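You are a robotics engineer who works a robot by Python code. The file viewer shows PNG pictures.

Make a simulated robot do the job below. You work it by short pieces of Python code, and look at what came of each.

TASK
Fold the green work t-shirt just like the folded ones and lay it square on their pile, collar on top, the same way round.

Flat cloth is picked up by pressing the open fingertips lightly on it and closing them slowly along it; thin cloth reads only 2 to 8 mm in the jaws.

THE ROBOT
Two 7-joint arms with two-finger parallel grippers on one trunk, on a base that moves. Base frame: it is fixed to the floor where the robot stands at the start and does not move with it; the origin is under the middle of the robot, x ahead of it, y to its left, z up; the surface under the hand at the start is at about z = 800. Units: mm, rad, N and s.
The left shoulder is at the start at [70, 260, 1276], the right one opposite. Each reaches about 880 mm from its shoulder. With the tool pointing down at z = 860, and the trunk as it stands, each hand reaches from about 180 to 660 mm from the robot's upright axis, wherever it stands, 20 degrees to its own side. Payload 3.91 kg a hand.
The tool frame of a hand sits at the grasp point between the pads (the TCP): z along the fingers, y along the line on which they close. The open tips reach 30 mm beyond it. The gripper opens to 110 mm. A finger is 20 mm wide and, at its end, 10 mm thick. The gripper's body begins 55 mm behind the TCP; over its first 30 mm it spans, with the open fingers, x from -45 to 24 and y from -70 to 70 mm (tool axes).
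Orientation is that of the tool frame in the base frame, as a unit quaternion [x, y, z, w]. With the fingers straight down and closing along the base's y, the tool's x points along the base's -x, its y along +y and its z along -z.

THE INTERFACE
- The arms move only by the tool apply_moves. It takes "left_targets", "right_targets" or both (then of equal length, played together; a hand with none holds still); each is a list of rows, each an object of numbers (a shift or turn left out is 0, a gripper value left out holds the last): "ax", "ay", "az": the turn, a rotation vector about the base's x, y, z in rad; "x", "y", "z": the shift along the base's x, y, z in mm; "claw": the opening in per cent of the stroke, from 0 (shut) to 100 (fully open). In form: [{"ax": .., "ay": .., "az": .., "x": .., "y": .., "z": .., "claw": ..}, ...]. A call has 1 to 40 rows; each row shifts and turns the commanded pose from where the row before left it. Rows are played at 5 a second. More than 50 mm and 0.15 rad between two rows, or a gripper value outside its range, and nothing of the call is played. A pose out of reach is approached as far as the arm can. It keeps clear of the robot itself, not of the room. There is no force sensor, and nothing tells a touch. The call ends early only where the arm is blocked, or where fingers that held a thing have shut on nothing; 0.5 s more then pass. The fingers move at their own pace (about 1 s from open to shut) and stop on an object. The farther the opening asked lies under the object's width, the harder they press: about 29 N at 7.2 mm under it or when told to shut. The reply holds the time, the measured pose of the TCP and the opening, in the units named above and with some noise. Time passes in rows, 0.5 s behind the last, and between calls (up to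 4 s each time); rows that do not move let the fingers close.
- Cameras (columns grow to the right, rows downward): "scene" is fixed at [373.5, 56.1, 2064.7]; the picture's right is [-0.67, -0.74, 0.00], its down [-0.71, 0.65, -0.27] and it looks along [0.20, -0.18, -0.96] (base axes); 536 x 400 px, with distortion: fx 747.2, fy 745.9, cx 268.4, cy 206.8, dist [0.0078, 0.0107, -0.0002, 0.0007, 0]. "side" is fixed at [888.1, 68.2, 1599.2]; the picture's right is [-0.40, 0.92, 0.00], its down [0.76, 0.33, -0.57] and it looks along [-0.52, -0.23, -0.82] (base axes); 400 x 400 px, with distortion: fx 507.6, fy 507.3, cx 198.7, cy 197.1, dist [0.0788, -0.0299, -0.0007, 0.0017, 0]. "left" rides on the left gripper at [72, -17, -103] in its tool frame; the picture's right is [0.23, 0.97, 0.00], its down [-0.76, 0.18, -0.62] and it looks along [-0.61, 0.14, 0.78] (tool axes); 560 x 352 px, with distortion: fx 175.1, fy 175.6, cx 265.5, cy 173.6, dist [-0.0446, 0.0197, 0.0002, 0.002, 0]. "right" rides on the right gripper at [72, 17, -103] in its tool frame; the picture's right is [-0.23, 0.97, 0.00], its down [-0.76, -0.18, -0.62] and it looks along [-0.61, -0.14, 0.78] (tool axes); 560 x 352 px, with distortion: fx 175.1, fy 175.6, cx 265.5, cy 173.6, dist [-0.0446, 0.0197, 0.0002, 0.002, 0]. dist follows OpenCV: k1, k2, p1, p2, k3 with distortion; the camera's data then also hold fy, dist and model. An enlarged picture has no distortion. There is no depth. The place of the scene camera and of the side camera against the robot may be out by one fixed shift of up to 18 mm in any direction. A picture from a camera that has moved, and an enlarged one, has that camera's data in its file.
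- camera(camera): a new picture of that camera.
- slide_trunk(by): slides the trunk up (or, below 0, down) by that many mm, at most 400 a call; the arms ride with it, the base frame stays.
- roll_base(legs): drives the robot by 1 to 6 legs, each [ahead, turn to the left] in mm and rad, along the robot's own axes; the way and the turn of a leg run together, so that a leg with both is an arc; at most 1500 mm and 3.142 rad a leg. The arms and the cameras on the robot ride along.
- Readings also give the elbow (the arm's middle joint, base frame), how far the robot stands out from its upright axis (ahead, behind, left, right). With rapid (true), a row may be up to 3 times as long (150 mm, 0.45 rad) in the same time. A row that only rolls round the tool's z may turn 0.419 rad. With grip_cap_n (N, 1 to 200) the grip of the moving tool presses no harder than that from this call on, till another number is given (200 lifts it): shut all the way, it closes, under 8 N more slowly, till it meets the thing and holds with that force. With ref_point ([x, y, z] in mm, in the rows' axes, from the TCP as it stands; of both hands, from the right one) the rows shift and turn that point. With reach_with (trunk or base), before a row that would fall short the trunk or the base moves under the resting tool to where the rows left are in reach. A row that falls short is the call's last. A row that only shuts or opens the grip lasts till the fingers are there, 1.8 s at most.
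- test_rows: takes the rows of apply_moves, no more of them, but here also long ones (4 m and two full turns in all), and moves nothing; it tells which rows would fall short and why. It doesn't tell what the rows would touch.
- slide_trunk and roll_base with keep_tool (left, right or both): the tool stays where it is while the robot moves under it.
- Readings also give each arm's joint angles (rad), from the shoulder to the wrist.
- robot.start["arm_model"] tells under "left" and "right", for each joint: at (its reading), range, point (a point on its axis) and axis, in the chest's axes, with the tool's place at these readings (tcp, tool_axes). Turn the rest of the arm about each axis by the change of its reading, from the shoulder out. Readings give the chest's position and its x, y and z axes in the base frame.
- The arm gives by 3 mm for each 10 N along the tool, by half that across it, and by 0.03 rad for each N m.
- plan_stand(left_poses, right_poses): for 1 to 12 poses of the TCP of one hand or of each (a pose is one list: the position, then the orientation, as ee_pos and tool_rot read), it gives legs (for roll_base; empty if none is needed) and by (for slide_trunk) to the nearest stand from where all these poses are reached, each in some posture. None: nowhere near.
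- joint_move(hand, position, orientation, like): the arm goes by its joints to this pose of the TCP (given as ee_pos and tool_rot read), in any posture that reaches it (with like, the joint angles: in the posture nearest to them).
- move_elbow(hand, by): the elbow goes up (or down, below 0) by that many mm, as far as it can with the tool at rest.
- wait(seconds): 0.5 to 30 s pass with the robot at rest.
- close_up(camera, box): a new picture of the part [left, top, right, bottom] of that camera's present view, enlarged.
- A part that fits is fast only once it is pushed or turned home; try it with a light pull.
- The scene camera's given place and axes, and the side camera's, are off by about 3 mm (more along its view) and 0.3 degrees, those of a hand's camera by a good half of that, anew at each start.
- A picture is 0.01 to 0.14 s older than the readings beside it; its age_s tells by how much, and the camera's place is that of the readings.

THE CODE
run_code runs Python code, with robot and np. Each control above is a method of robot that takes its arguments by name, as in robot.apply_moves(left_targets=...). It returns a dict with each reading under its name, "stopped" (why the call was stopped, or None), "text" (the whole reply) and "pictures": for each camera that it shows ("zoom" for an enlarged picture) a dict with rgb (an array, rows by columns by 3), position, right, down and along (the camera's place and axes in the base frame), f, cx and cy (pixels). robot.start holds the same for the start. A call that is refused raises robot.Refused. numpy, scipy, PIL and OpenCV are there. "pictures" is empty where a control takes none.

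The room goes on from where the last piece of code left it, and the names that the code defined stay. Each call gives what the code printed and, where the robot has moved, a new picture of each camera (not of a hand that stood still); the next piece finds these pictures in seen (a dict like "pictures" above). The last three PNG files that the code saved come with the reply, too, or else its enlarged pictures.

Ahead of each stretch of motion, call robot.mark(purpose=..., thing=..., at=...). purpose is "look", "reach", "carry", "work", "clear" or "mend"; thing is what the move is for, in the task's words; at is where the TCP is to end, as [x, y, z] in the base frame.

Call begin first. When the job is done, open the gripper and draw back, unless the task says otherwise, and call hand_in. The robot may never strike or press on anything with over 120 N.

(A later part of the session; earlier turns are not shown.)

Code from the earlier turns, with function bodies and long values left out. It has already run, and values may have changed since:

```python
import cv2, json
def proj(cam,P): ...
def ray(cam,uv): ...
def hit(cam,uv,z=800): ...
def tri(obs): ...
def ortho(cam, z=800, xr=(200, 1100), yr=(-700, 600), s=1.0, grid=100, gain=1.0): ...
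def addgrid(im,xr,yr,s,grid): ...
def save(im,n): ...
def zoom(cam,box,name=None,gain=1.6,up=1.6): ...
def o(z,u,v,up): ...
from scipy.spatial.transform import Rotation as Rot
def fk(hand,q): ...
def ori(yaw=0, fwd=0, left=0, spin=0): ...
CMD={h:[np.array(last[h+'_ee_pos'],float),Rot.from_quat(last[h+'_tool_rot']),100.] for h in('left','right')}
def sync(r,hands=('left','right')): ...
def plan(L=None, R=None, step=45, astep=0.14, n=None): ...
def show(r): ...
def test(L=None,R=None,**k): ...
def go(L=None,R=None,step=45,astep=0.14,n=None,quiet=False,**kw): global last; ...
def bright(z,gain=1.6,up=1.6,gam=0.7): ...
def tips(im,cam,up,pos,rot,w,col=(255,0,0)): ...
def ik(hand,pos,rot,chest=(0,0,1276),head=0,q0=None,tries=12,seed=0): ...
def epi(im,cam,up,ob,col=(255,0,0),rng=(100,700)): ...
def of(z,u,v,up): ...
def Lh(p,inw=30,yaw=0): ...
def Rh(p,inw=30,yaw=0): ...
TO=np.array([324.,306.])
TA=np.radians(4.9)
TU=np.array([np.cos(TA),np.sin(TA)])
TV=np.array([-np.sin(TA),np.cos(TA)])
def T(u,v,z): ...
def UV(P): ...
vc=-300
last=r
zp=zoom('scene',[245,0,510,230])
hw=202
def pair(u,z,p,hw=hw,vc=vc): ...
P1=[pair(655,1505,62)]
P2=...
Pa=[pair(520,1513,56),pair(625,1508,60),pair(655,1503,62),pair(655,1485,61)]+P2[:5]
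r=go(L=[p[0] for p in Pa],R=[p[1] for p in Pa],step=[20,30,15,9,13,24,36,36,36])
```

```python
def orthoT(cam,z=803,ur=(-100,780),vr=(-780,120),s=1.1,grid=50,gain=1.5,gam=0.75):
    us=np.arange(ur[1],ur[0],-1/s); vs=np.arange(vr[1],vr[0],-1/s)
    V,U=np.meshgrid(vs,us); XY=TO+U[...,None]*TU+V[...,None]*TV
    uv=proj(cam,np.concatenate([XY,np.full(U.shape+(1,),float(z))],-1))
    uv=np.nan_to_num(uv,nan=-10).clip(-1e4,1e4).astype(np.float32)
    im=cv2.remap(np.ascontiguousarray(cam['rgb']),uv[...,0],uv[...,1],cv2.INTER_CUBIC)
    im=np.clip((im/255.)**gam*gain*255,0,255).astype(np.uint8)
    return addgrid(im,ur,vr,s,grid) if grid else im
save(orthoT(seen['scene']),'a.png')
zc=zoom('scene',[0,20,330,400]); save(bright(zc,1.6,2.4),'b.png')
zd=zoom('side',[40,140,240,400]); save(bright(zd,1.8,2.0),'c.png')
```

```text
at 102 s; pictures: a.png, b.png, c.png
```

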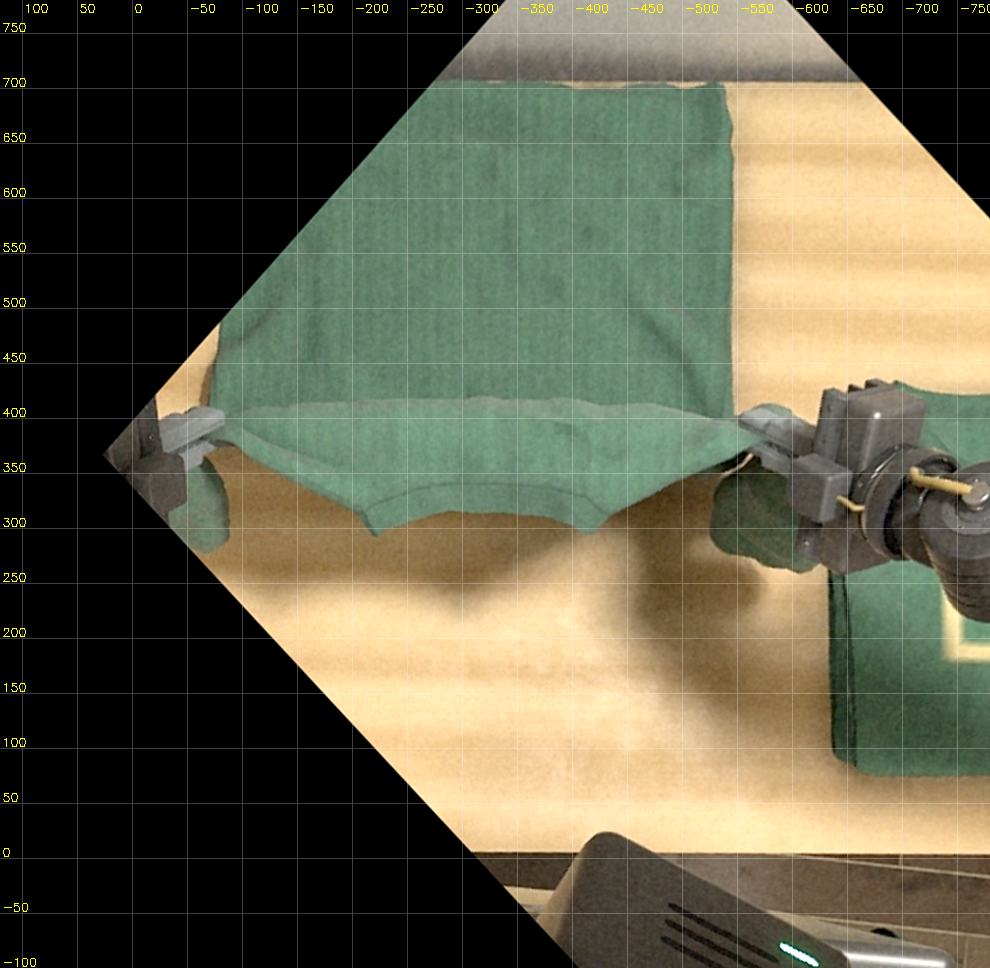

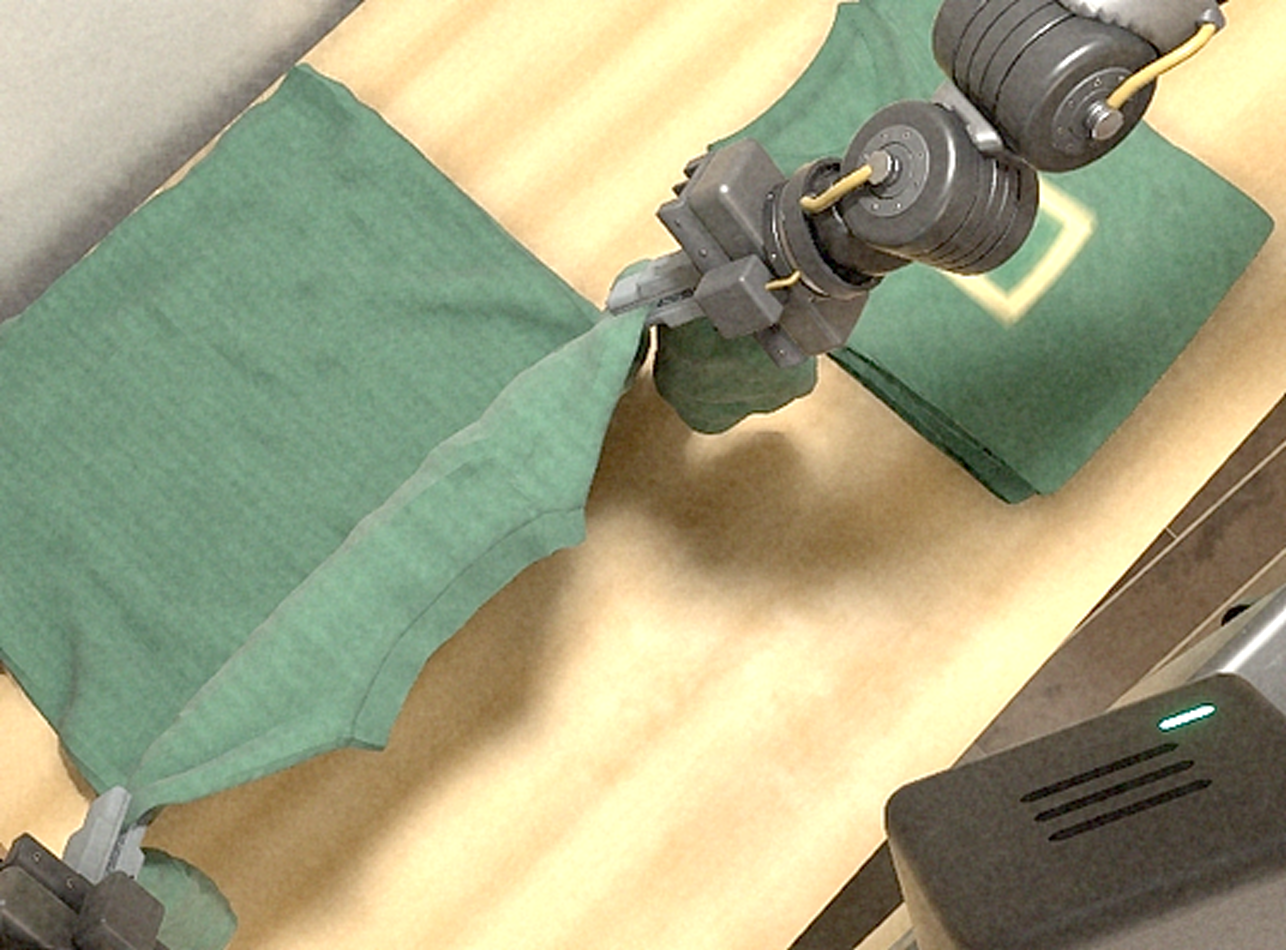

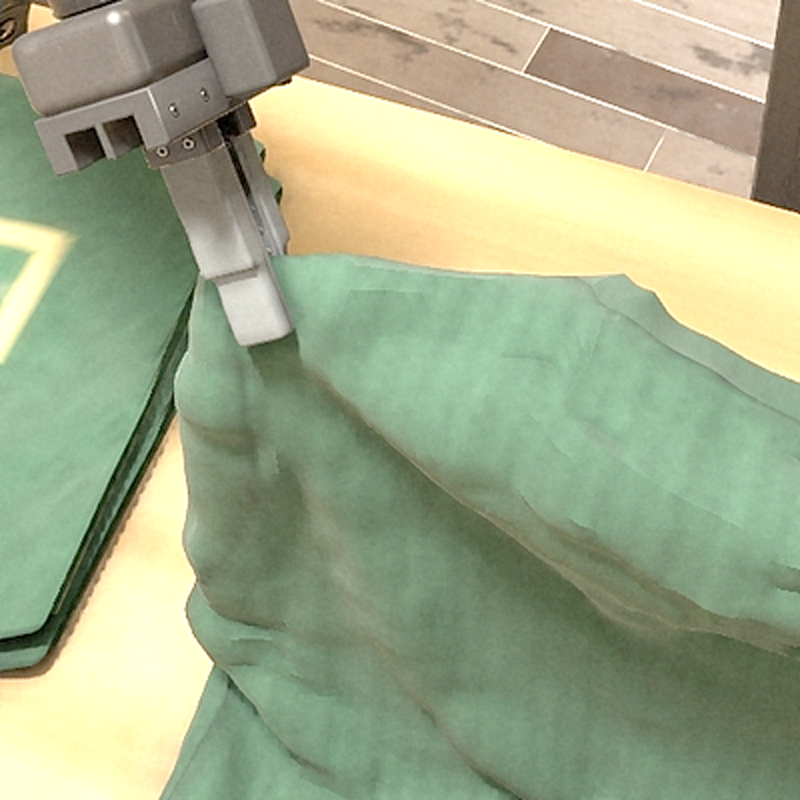

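```python
def sp(R_,a): return R_*Rot.from_euler('z',-a,degrees=True)
def pair(u,z,p,s=0,hw=hw,vc=vc,inw=30): return (T(u,vc+hw,z),sp(Lh(p,inw,yaw=5),-s)),(T(u,vc-hw,z),sp(Rh(p,inw,yaw=5),s))
print(pair(0,0,0,40)[0][1].apply([1,0,0]),pair(0,0,0,40)[1][1].apply([1,0,0]))
Pa=[pair(235,1050,36,45)]; Pb=[pair(107,905,38,45),pair(62,850,40,40)]
test(L=[p[0] for p in Pa+Pb],R=[p[1] for p in Pa+Pb])
r=go(L=[p[0] for p in Pa],R=[p[1] for p in Pa],step=30)
zc=zoom('scene',[0,100,360,400]); save(bright(zc,1.6,2.4),'b.png')
zd=zoom('side',[0,100,240,400]); save(bright(zd,1.8,2.0),'c.png')
```

```text
[ 0.58252127  0.71691209 -0.38302222] [ 0.69816194 -0.60486683 -0.38302222]
13 rows: every row is in reach
left [ 566.9  227.8 1050.3] err [ 0.4 -0.6  0.3] aerr 0.002 w 3.2 q [1.087, 1.162, -2.059, 2.471, 0.164, -0.803, -0.674] elb [422.0, 596.0, 1306.0]
right [ 601.8 -175.3 1050.5] err [ 0.8 -1.2  0.5] aerr 0.002 w 3.2 q [1.283, 0.974, -2.098, 2.365, -0.058, -0.705, -0.457] elb [494.0, -558.0, 1319.0]
t 103.7 stopped None base [201.9, 2.5, -0.001] chest z 1400.4
at 105 s; pictures: scene, right, left, side, b.png, c.png
```

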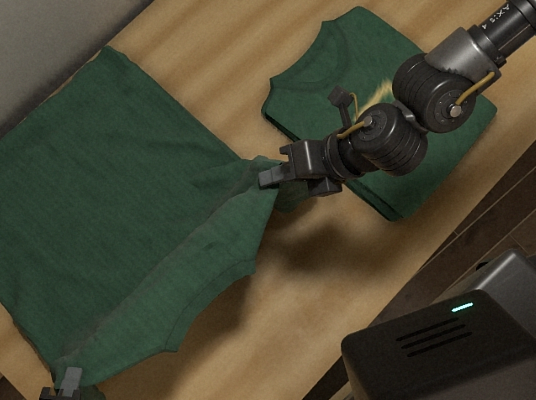

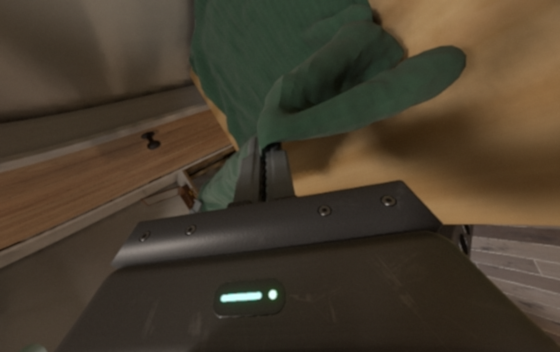

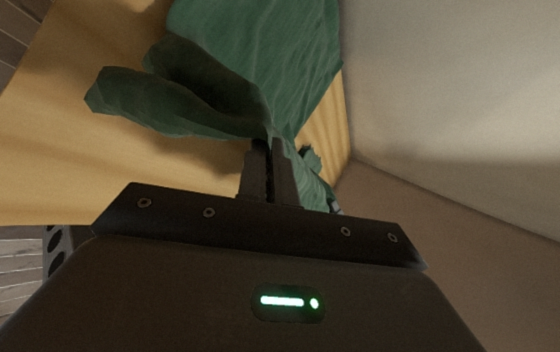

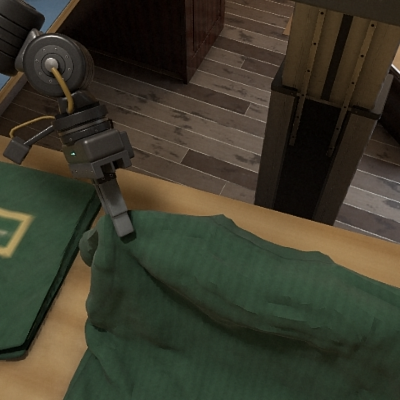

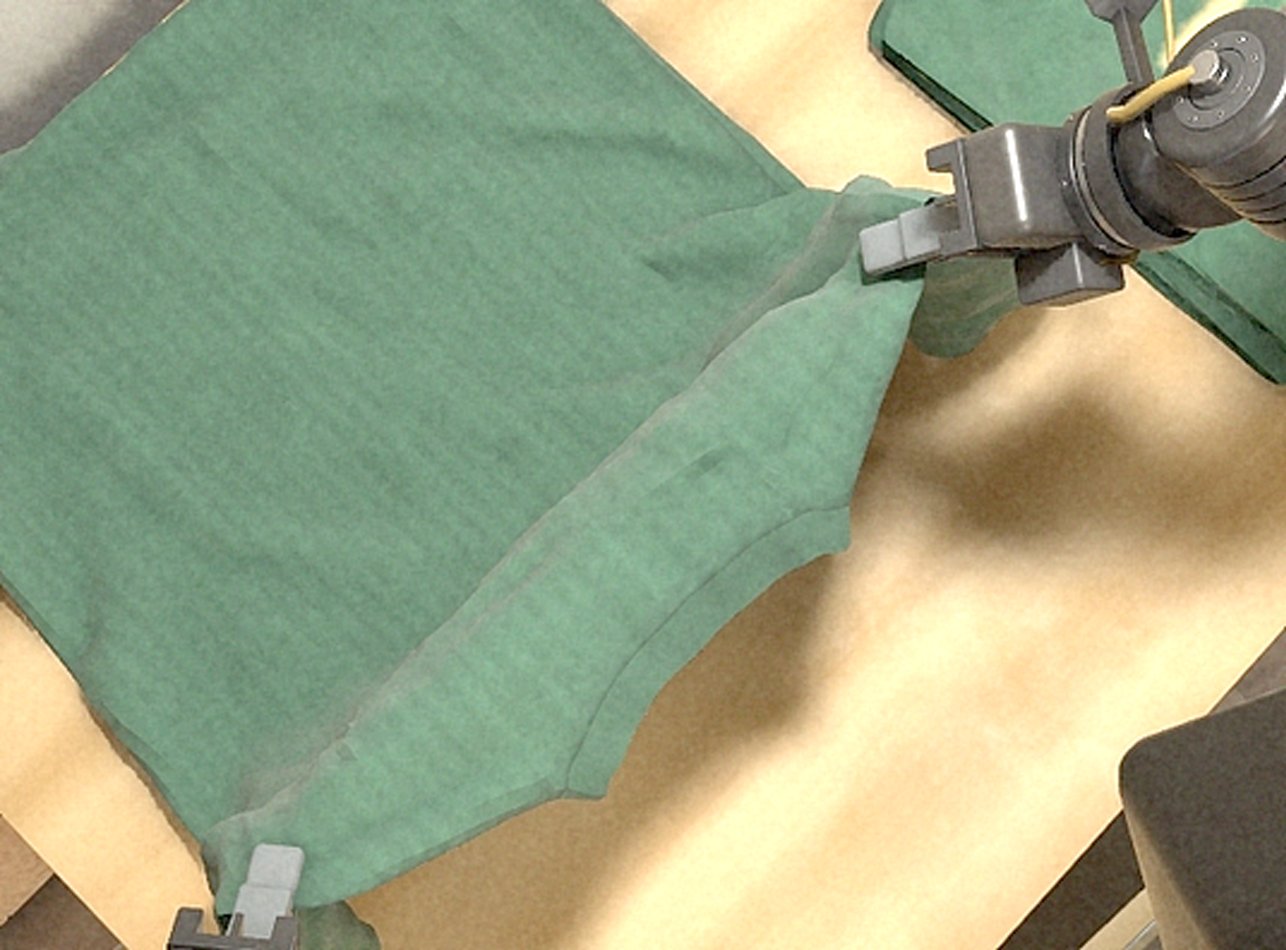

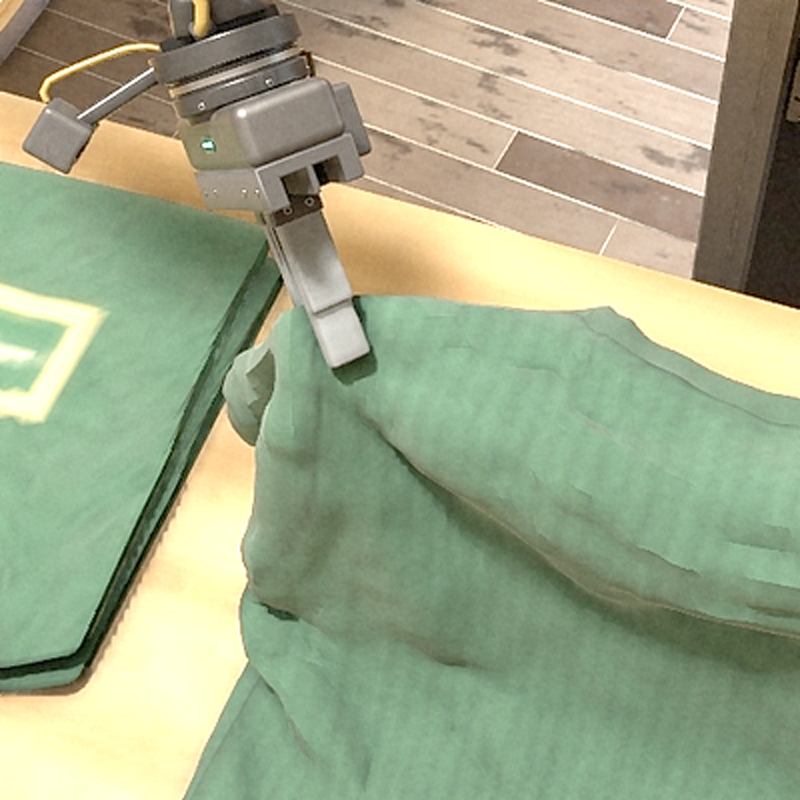

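```python
za=zoom('left',[50,0,330,180]); save(bright(za,1.8,2.4),'a.png')
zb=zoom('right',[220,0,500,180]); save(bright(zb,1.8,2.4),'b.png')
for nm,z,ps in [('L',za,[(165,475),(470,280)]),('R',zb,[(1175,290),(720,40)])]:
    for p in ps: print(nm,p,[np.r_[UV(hit(*o(z,*p,2.4),zz)),zz].tolist() for zz in (830,870,910)])
save(orthoT(seen['left'],gain=1.4),'c.png')
```

```text
L (165, 475) [[184.9, -38.7, 830.0], [191.3, -32.3, 870.0], [197.7, -25.8, 910.0]]
L (470, 280) [[268.9, -68.3, 830.0], [263.8, -57.8, 870.0], [258.7, -47.3, 910.0]]
R (1175, 290) [[216.3, -583.9, 830.0], [218.5, -587.5, 870.0], [220.7, -591.0, 910.0]]
R (720, 40) [[331.1, -541.9, 830.0], [317.5, -551.2, 870.0], [304.0, -560.6, 910.0]]
at 105 s; pictures: a.png, b.png, c.png
```

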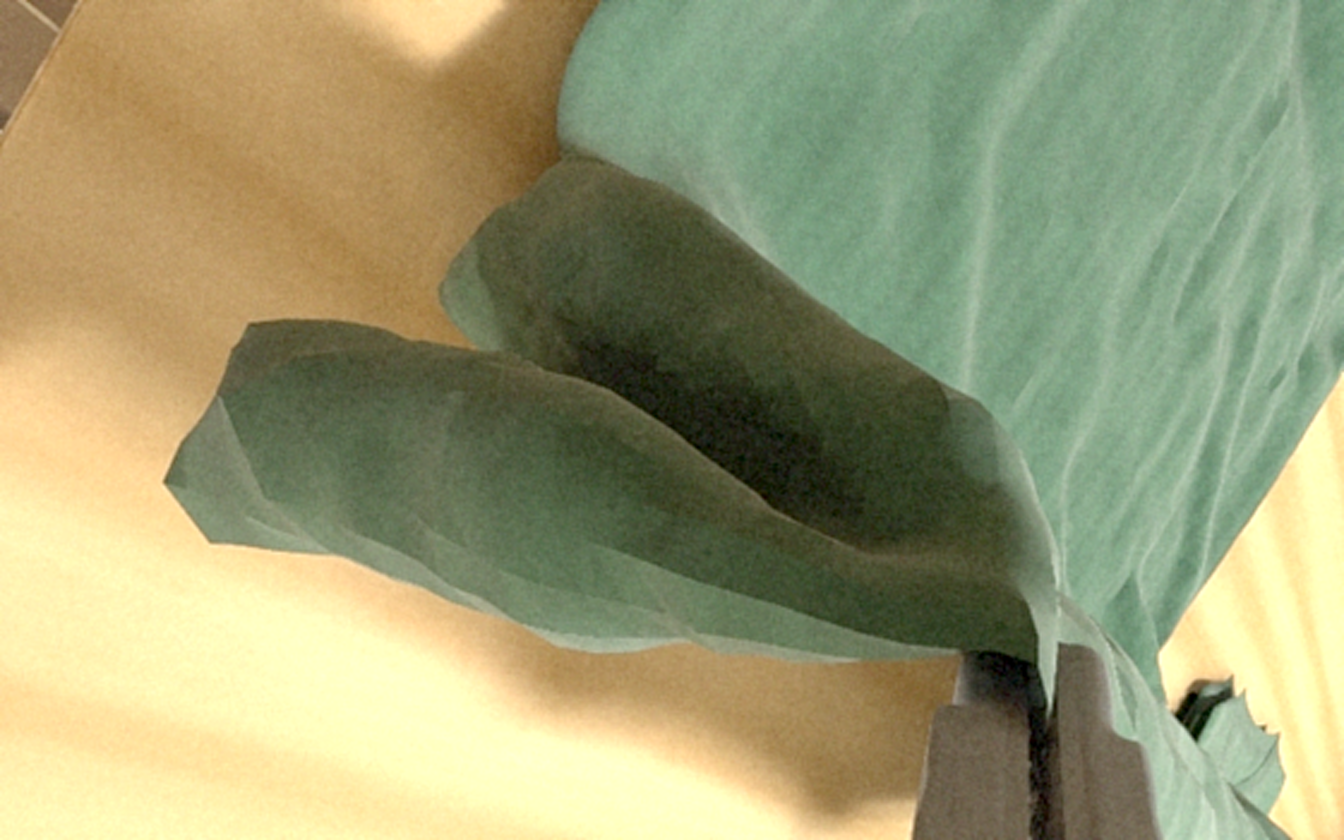

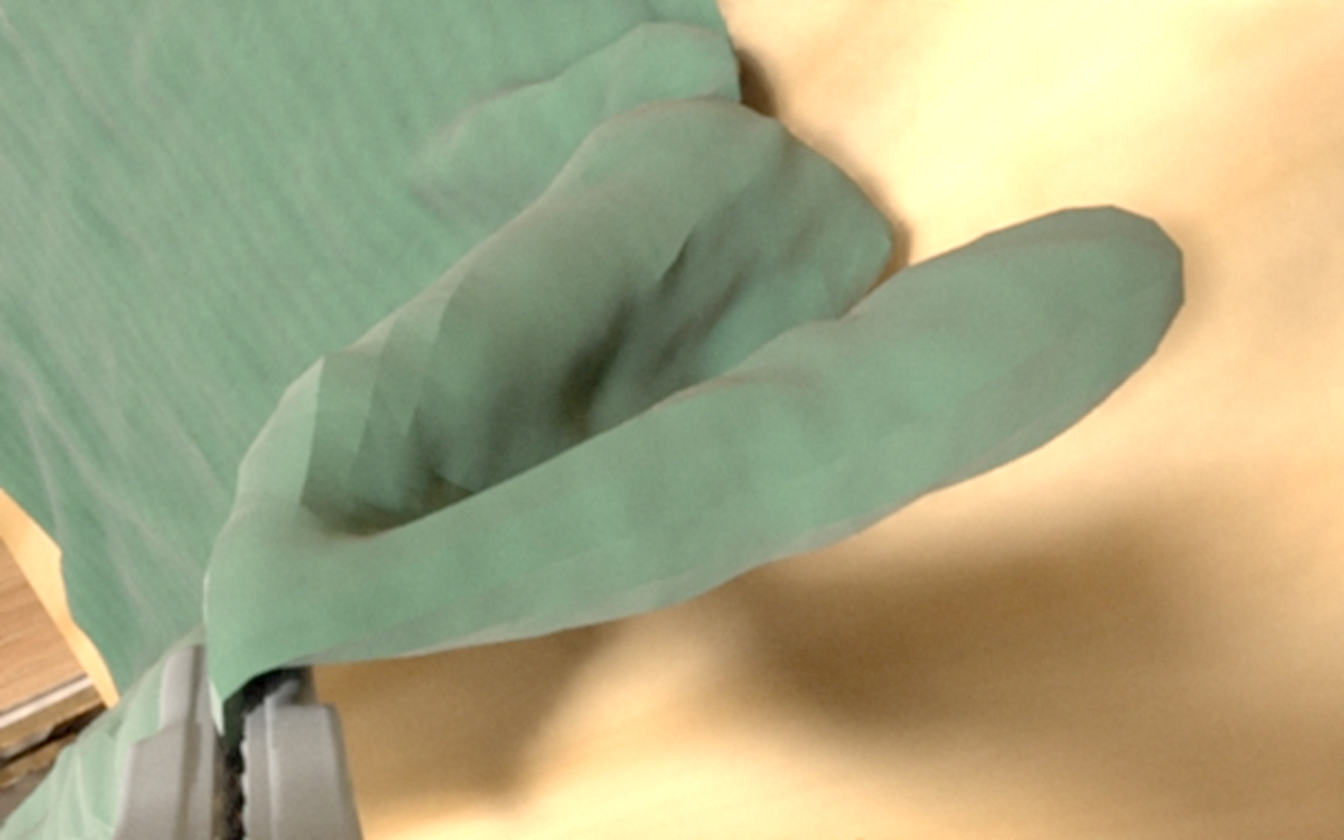

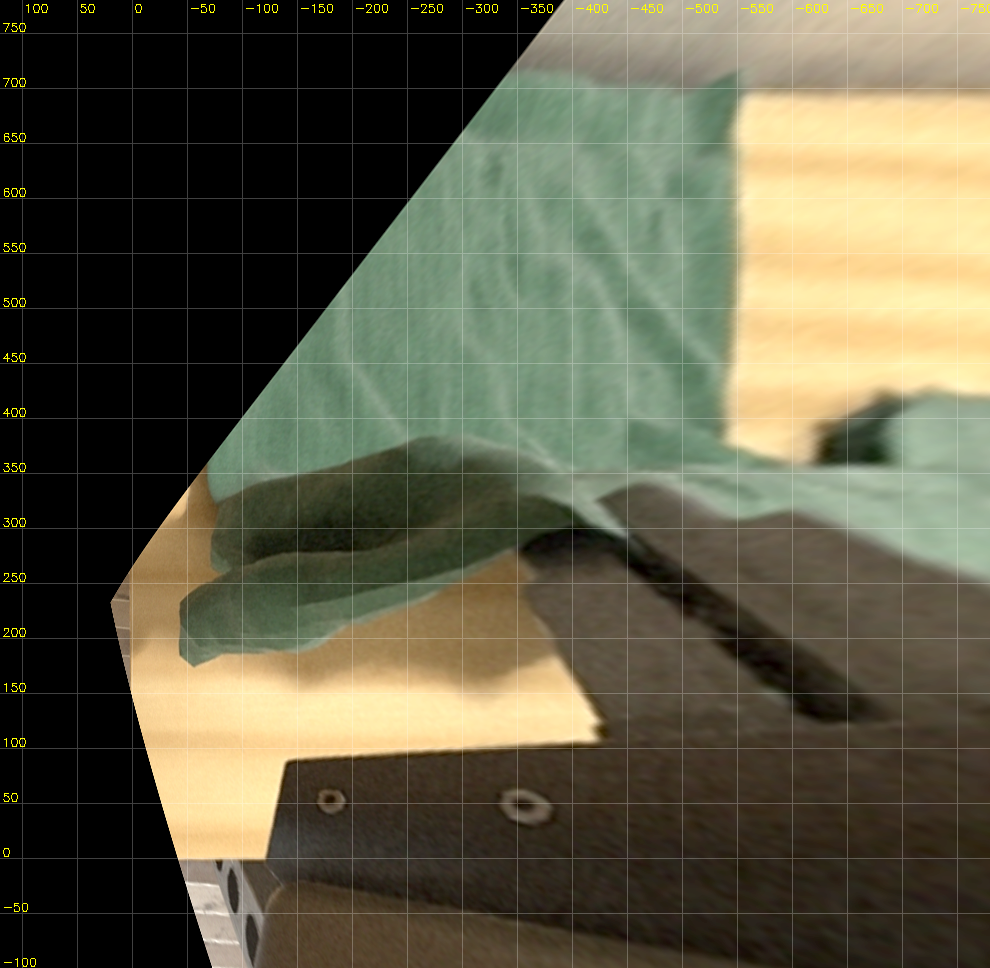

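```python
Pa=[pair(170,990,36,45),pair(100,910,38,40),pair(52,852,40,15)]
r=go(L=[p[0] for p in Pa],R=[p[1] for p in Pa],step=[28,28,20])
save(orthoT(seen['scene'] if False else robot.camera(camera='scene')['pictures']['scene']),'a.png')
save(orthoT(robot.camera(camera='side')['pictures']['side']),'b.png')
```

```text
left [384.7 212.4 852.8] err [ 0.5 -0.4  0.8] aerr 0.003 w 3.2 q [0.134, 0.867, -1.995, 1.983, 1.049, -0.358, -0.927] elb [296.0, 530.0, 1134.0]
right [ 418.6 -190.2  852.6] err [-0.1 -0.5  0.6] aerr 0.005 w 3.2 q [0.337, 0.869, -2.068, 1.988, 0.843, -0.391, -0.855] elb [347.0, -532.0, 1145.0]
t 108.1 stopped None base [201.9, 2.5, -0.001] chest z 1399.6
at 108 s; pictures: scene, right, left, side, a.png, b.png
```

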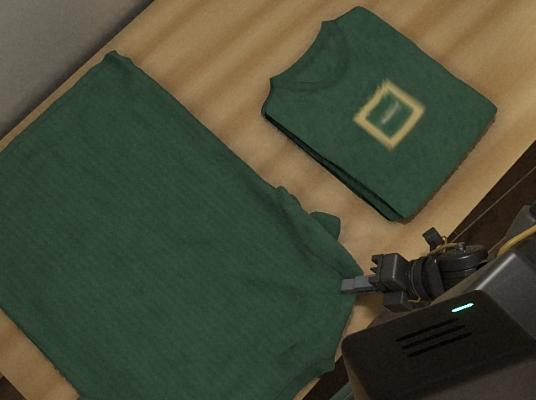

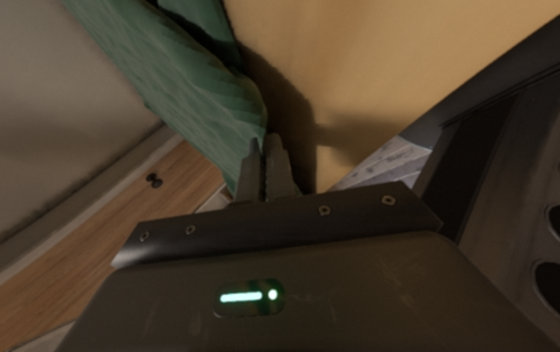

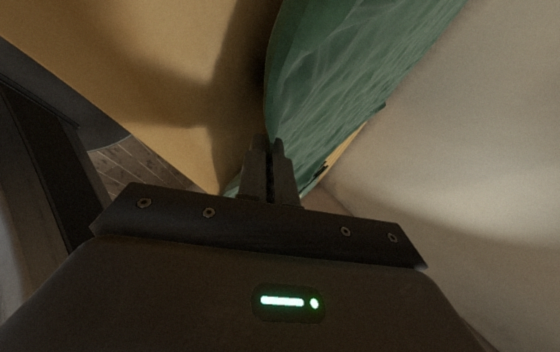

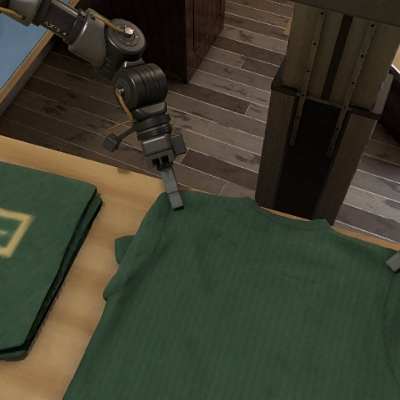

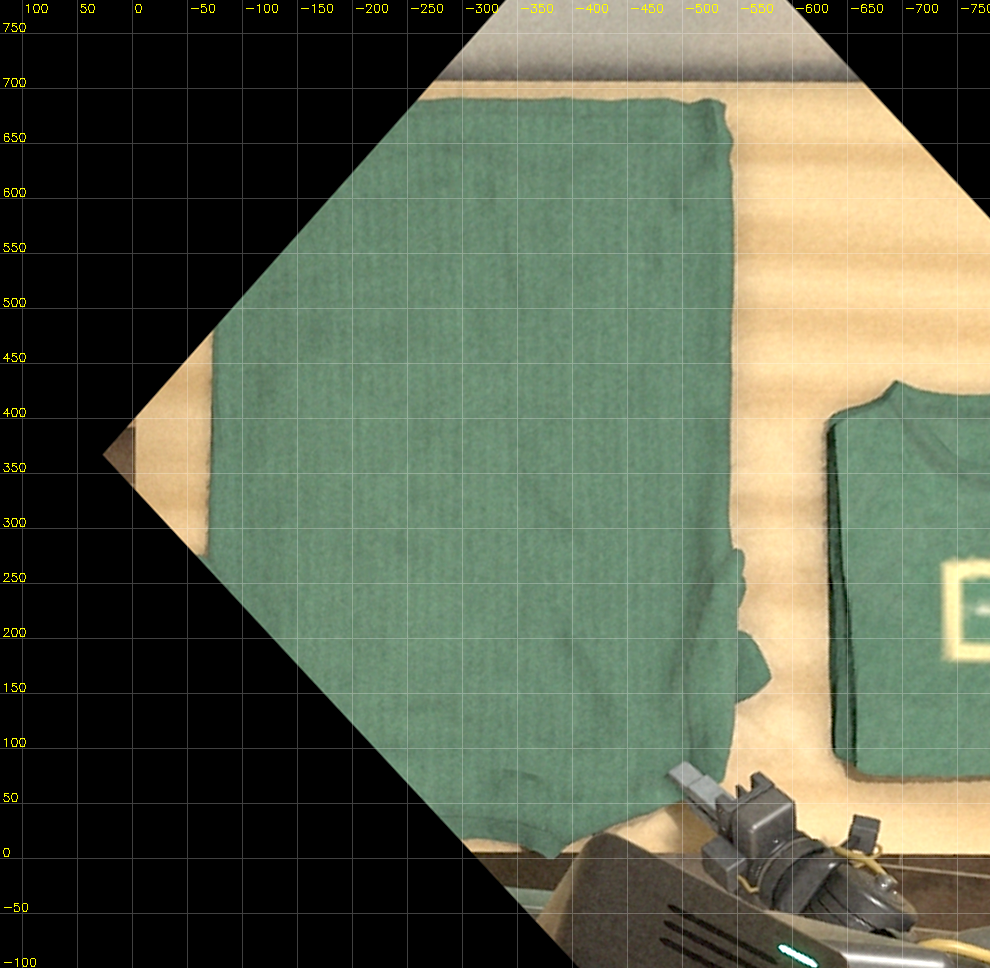

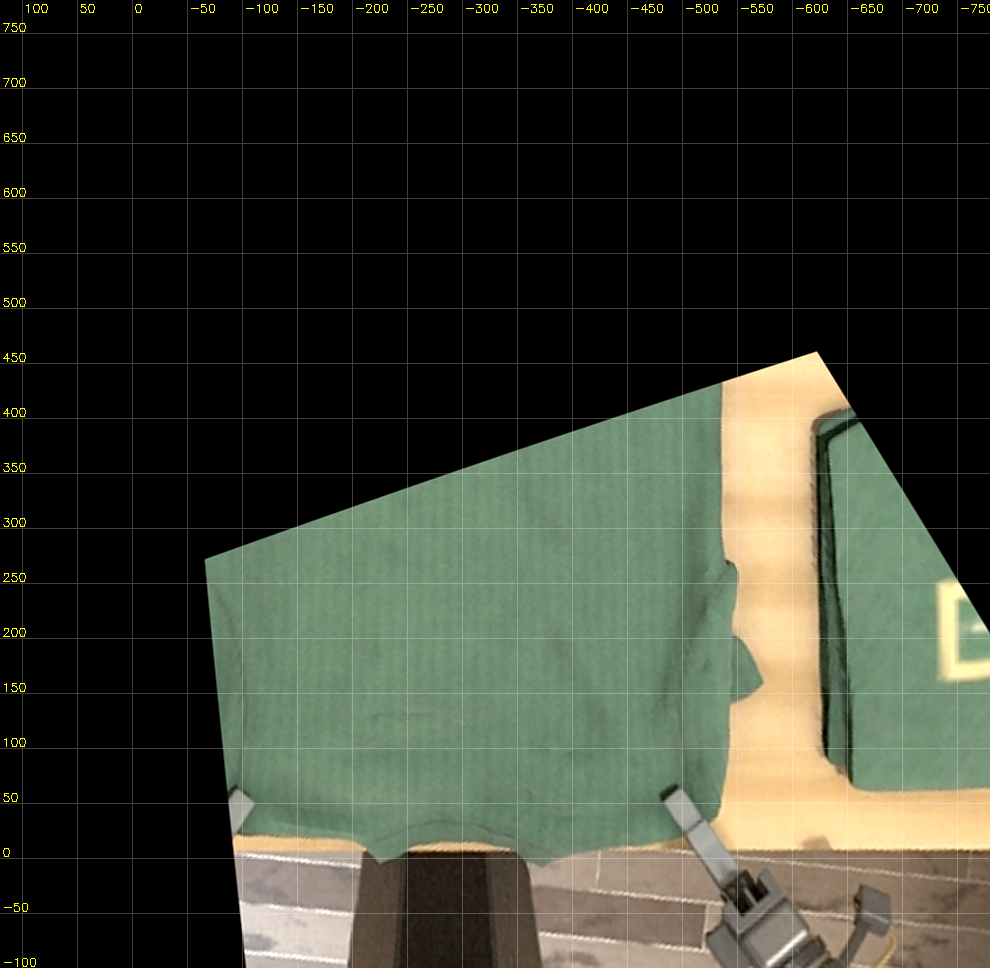

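```python
robot.mark(purpose='clear',thing='shoulders of the green t-shirt',at=list(T(100,-60,980).round()))
a=pair(47,843,40,10)
r=go(L=[a[0],(None,None,22),(None,None,22)],R=[a[1],(None,None,22),(None,None,22)],n=[1,2,1],quiet=True)
def back(h,dist): return CMD[h][0]-dist*CMD[h][1].apply([0,0,1])
Lw=[(back('left',50)+[-8,0,0],None,25),(T(90,-50,1000),ori(yaw=5,spin=270,fwd=15),45)]
Rw=[(back('right',50)+[-8,0,0],None,25),(T(110,-560,1000),ori(yaw=5,spin=90,fwd=15),45)]
test(L=Lw,R=Rw)
r=go(L=Lw,R=Rw,step=[22,40])
```

```text
8 rows: left hand would fall short: row 6, 7, 8 (row 6: joint 4 at its end (1 is at the shoulder); short by 17.0 mm and 0.087 rad; the last pose is in reach with the trunk moved by -500.0 mm; with reach_with the robot looks for a place from which the rows are in reach)
right hand would fall short: row 7, 8 (row 7: joint 4 at its end (1 is at the shoulder); short by 16.0 mm and 0.07 rad; the last pose is in reach with the trunk moved by -450.0 mm; with reach_with the robot looks for a place from which the rows are in reach)
left [384.  251.2 944.7] err [-33.9 -12.7 -55.3] aerr 0.321 w 42.2 q [-0.176, 0.901, -1.566, 2.512, 1.318, -0.915, -1.419] elb [228.0, 538.0, 1145.0]
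right [ 447.6 -234.2  960.2] err [-33.8   8.4 -39.8] aerr 0.244 w 42.2 q [0.384, 0.951, -1.895, 2.51, 1.03, -1.21, -1.033] elb [355.0, -551.0, 1171.0]
t 111.4 stopped None base [201.8, 2.5, -0.001] chest z 1400.4
t: 111.4
left_ee_pos: [384.0, 251.2, 944.7]
left_tool_rot: [0.708, 0.661, 0.105, 0.227]
left_grip_width: 42.2
left_joint angles: [-0.176, 0.901, -1.566, 2.512, 1.318, -0.915, -1.419]
left_elbow: [228.0, 538.0, 1145.0]
left hand out of reach, approached as far as the arm can: row 7 (row 7: joint 4 at its end (1 is at the shoulder); short by 17.0 mm and 0.087 rad)
right_ee_pos: [447.6, -234.2, 960.2]
right_tool_rot: [0.758, -0.615, 0.086, -0.202]
right_grip_width: 42.2
right_joint angles: [0.384, 0.951, -1.895, 2.51, 1.03, -1.21, -1.033]
right_elbow: [355.0, -551.0, 1171.0]
left joints allow a turn about the tool's z of: [1.571, -4.363]
right joints allow a turn about the tool's z of: [4.014, -3.491]
trunk travel left (down, up): [-910.0, 30.0]
robot x, y, heading: [201.8, 2.5, -0.001]
stands out: [290.0, 280.0, 600.0, 620.0]
chest position: [203.4, 0.7, 1400.4]
chest axes: [[1.0, -0.0002, -0.0003], [0.0002, 1.0, -0.0006], [0.0003, 0.0006, 1.0]]
Traceback (most recent call last):
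  File "code49", line 9, in <module>
    r=go(L=Lw,R=Rw,step=[22,40])
  File "code8", line 52, in go
    print(r['text']); sync(r,list(rows)); raise RuntimeError('fell short')
                                          ^^^^^^^^^^^^^^^^^^^^^^^^^^^^^^^^
RuntimeError: fell short
at 111 s; pictures: scene, right, left, side
```

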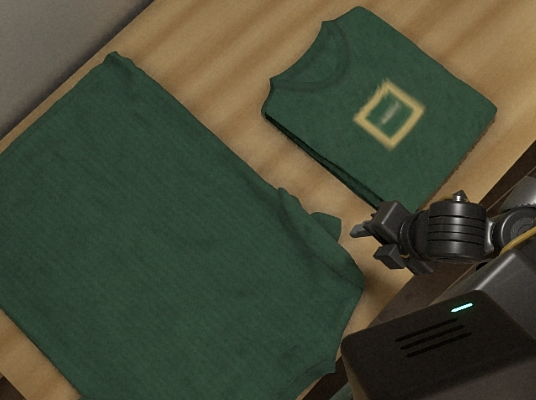

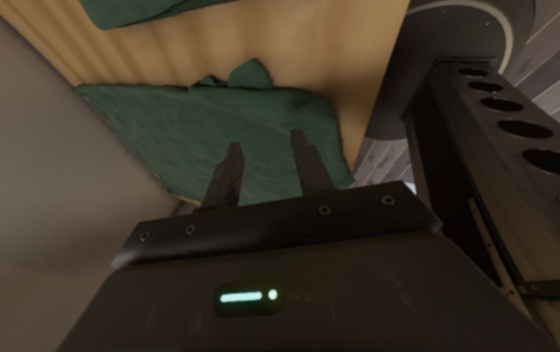

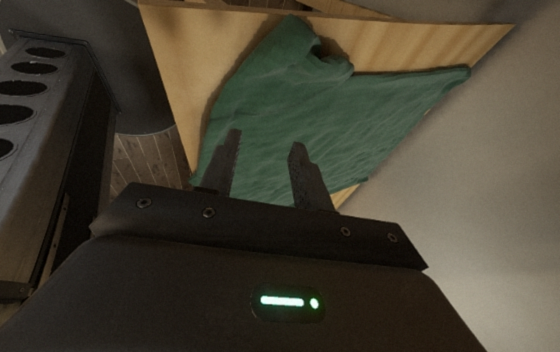

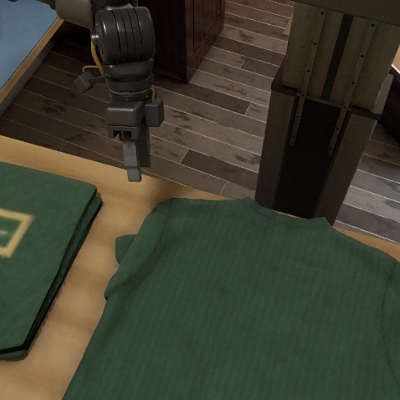

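```python
for h in CMD: CMD[h][2]=last[h+'_grip_width']/1.1
zl1=zoom('left',[235,0,375,95]); save(bright(zl1,1.7,2.2),'a.png')
zr1=zoom('right',[180,45,345,130]); save(bright(zr1,1.7,2.2),'b.png')
save(orthoT(seen['left']),'c.png')
```

```text
at 111 s; pictures: a.png, b.png, c.png
```

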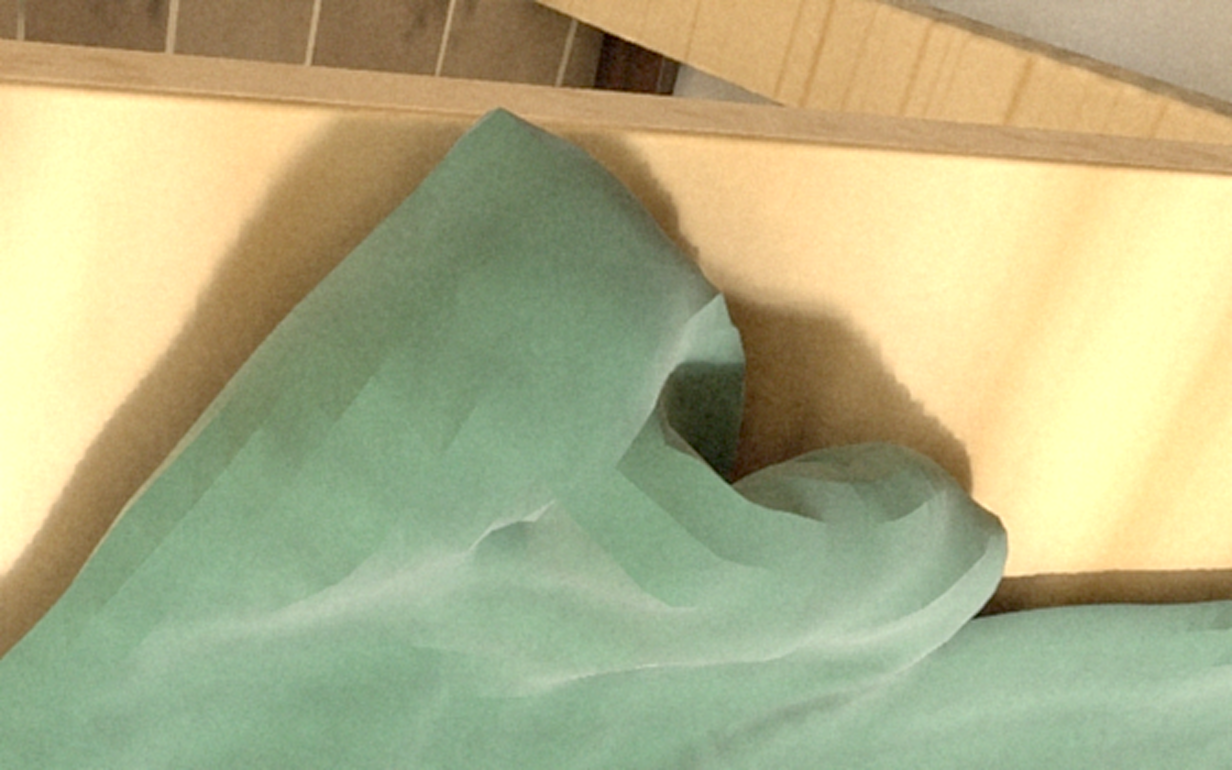

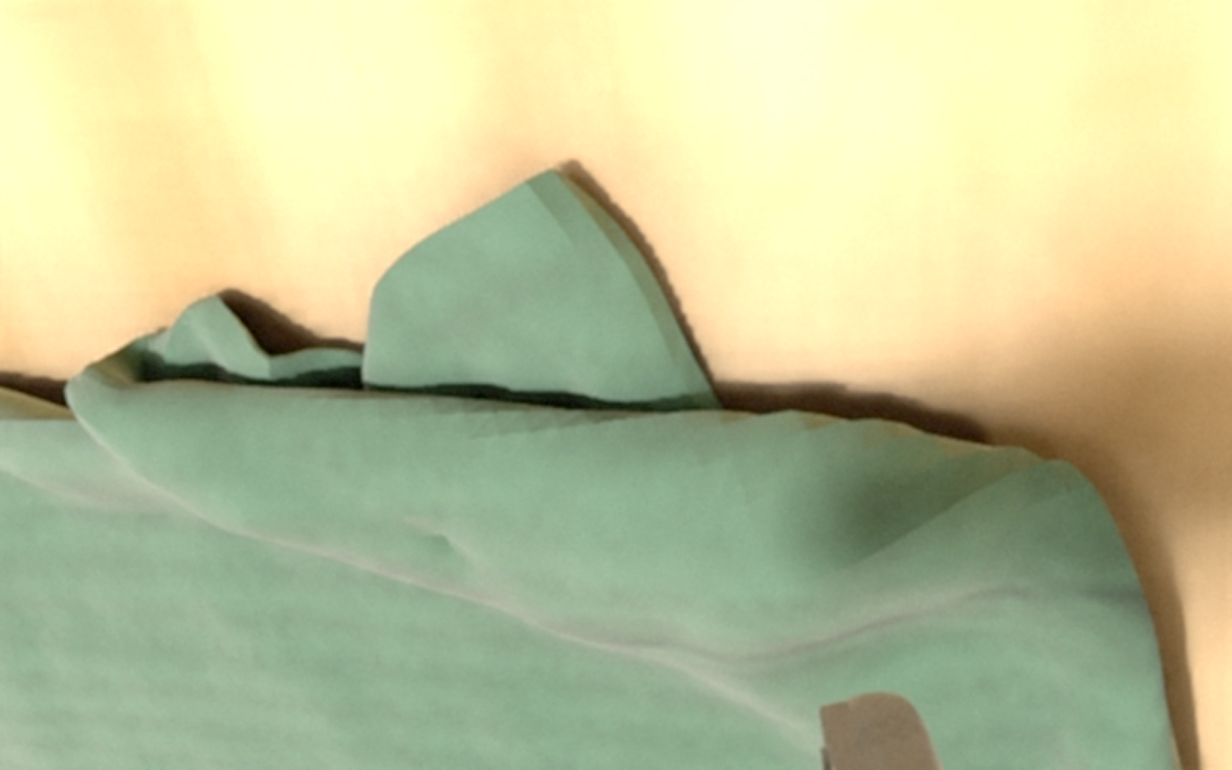

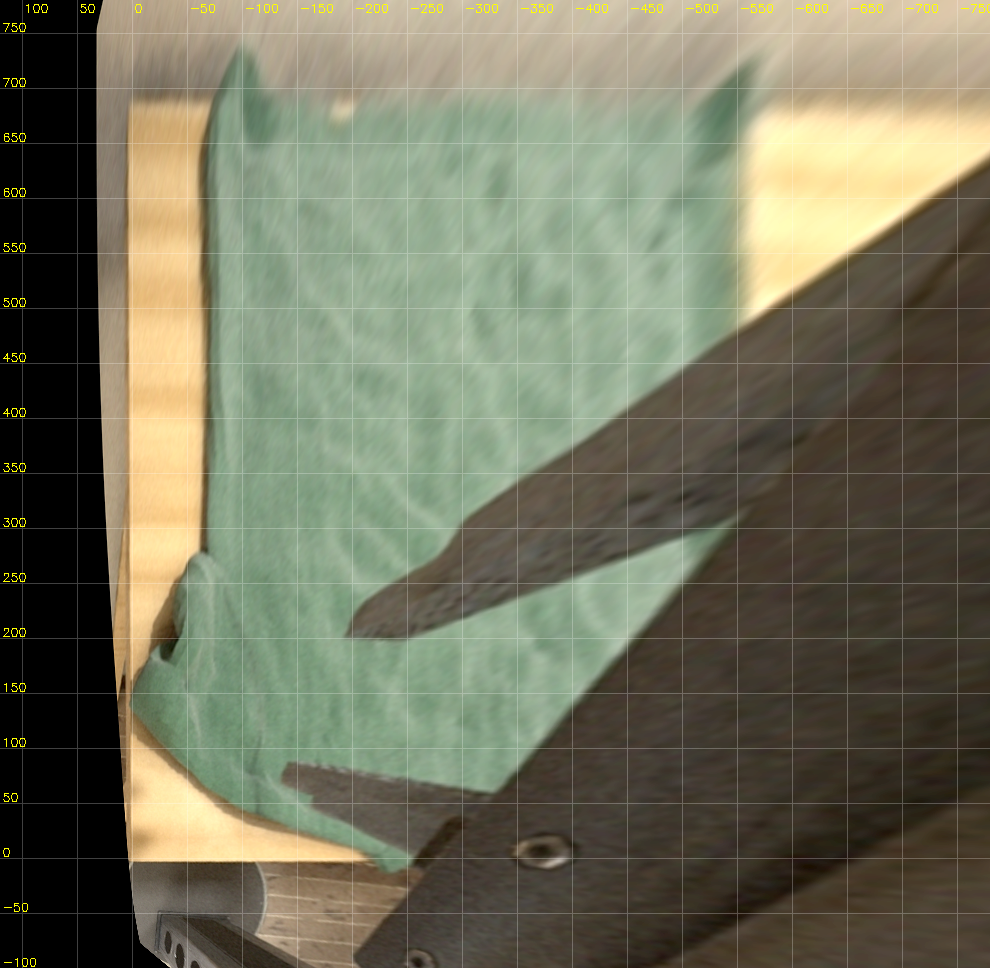

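```python
c=-304
def tilt(az,ang,spin):
    # fingers lean by ang toward azimuth az (deg, table frame); spin: closing axis along v for 0
    ax=np.array([np.sin(np.radians(az)+TA),-np.cos(np.radians(az)+TA),0])
    return Rot.from_rotvec(ax*np.radians(ang))*ori(yaw=np.degrees(TA)+spin)
print(tilt(0,30,0).apply([0,0,1]),tilt(90,30,0).apply([0,0,1]))
base=np.array([202,2.5])
for hd in (-30,-42):
  for cz in (1170,1250):
    for tl in (25,40):
        ch=(base[0],base[1],cz); out=[]
        for v in (c-215,c-55):
            q,e,mg,el=ik('left',T(660,v,826),tilt(0,tl,0),ch,np.radians(hd),tries=3); out.append((e,mg,q.tolist(),el.tolist()))
        print(hd,cz,tl,out)
    for P,R_ in [(T(158,-562,830),tilt(90,0,90)),(T(140,c-135,960),tilt(90,0,90)),(T(140,c+20,845),tilt(90,0,90))]:
        print('    near',ik('right',P,R_,ch,np.radians(hd),tries=3))
```

```text
[ 0.49817265  0.04270846 -0.8660254 ] [-0.04270846  0.49817265 -0.8660254 ]
-30 1170 25 [(np.float64(0.0), np.float64(0.47), [1.12, 0.07, -0.41, 0.5, -0.29, -1.25, 1.08], [706.0, 30.0, 1032.0]), (np.float64(0.0), np.float64(0.5), [0.79, 0.15, -0.14, 1.11, 0.88, -1.51, -0.25], [669.0, 95.0, 929.0])]
-30 1170 40 [(np.float64(0.0), np.float64(0.61), [1.09, 0.2, -0.84, 0.75, -0.51, -1.16, 1.62], [716.0, 69.0, 1014.0]), (np.float64(0.0), np.float64(0.68), [0.77, 0.51, -0.46, 1.3, -0.79, -1.31, 1.65], [699.0, 215.0, 947.0])]
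    near (array([ 0.15, -0.09, -0.57,  2.18,  0.01, -2.01, -1.61]), np.float64(0.362), np.float64(0.0), array([ 227., -255.,  802.]))
    near (array([ 2.04, -0.19, -1.8 ,  2.1 , -1.06,  0.24,  1.69]), np.float64(0.001), np.float64(0.21), array([ 469., -333., 1328.]))
    near (array([ 1.3 , -0.4 , -1.6 ,  1.8 , -1.47, -0.24,  1.55]), np.float64(0.25), np.float64(0.0), array([ 501., -266., 1078.]))
-30 1250 25 [(np.float64(0.076), np.float64(0.16), [1.11, -0.01, -0.36, 0.2, -0.0, -0.91, 0.83], [690.0, 5.0, 1108.0]), (np.float64(0.001), np.float64(0.48), [0.97, 0.49, -0.76, 0.84, -0.98, -0.93, 1.89], [729.0, 181.0, 1074.0])]
-30 1250 40 [(np.float64(0.0), np.float64(0.42), [1.01, 0.08, -0.8, 0.46, -0.1, -0.95, 1.26], [685.0, 32.0, 1068.0]), (np.float64(0.0), np.float64(0.88), [0.73, 0.52, -0.69, 1.17, -0.45, -1.13, 1.54], [690.0, 220.0, 1015.0])]
    near (array([ 0.15, -0.09, -0.56,  1.93,  0.01, -2.01, -1.62]), np.float64(0.11), np.float64(0.0), array([ 230., -254.,  883.]))
    near (array([ 1.81, -0.24, -1.9 ,  2.05, -1.13,  0.04,  1.64]), np.float64(0.001), np.float64(0.17), array([ 497., -333., 1325.]))
    near (array([ 0.13, -0.33, -1.2 ,  1.72,  0.01, -2.01, -0.97]), np.float64(0.083), np.float64(0.0), array([ 258., -156.,  907.]))
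-42 1170 25 [(np.float64(0.001), np.float64(0.25), [1.41, -0.16, 1.64, 0.83, 0.97, 0.01, -1.42], [687.0, -122.0, 1109.0]), (np.float64(0.0), np.float64(0.29), [1.47, -0.11, 1.79, 1.38, 0.93, -0.23, -1.97], [700.0, -112.0, 1127.0])]
-42 1170 40 [(np.float64(0.0), np.float64(0.67), [0.87, 0.5, -0.56, 1.12, -0.7, -1.34, 1.75], [745.0, 86.0, 972.0]), (np.float64(0.002), np.float64(0.24), [0.81, 0.91, -0.72, 1.46, -1.23, -1.08, 2.42], [765.0, 229.0, 1015.0])]
    near (array([ 0.24, -0.21, -0.71,  1.98,  0.01, -2.01, -1.66]), np.float64(0.308), np.float64(0.0), array([ 227., -240.,  820.]))
    near (array([ 2.02, -0.36, -1.75,  1.91, -1.11,  0.28,  1.48]), np.float64(0.002), np.float64(0.05), array([ 419., -327., 1315.]))
    near (array([ 0.18, -0.4 , -1.37,  1.86,  0.15, -2.01, -1.12]), np.float64(0.296), np.float64(0.0), array([ 247., -151.,  840.]))
-42 1250 25 [(np.float64(0.0), np.float64(0.35), [1.24, -0.05, 1.45, 0.52, 0.93, -0.06, -1.11], [703.0, -83.0, 1130.0]), (np.float64(0.0), np.float64(0.3), [1.25, -0.1, 1.68, 1.21, 0.88, -0.34, -1.72], [691.0, -96.0, 1128.0])]
-42 1250 40 [(np.float64(0.0), np.float64(0.82), [0.8, 0.45, -0.68, 0.97, -0.31, -1.18, 1.51], [726.0, 81.0, 1025.0]), (np.float64(0.001), np.float64(0.73), [0.59, 0.83, -0.64, 1.37, -0.74, -1.1, 1.99], [733.0, 235.0, 1041.0])]
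    near (array([ 1.45, -0.16, -2.01,  1.59, -1.15, -0.13,  0.93]), np.float64(0.001), np.float64(0.24), array([ 410., -416., 1194.]))
    near (array([ 1.77, -0.39, -1.83,  1.86, -1.19,  0.08,  1.42]), np.float64(0.003), np.float64(0.01), array([ 443., -333., 1309.]))
    near (array([ 0.2 , -0.4 , -1.43,  1.61,  0.32, -1.99, -1.23]), np.float64(0.079), np.float64(0.0), array([ 251., -154.,  921.]))
at 111 s; pictures: none, as the robot has not moved
```

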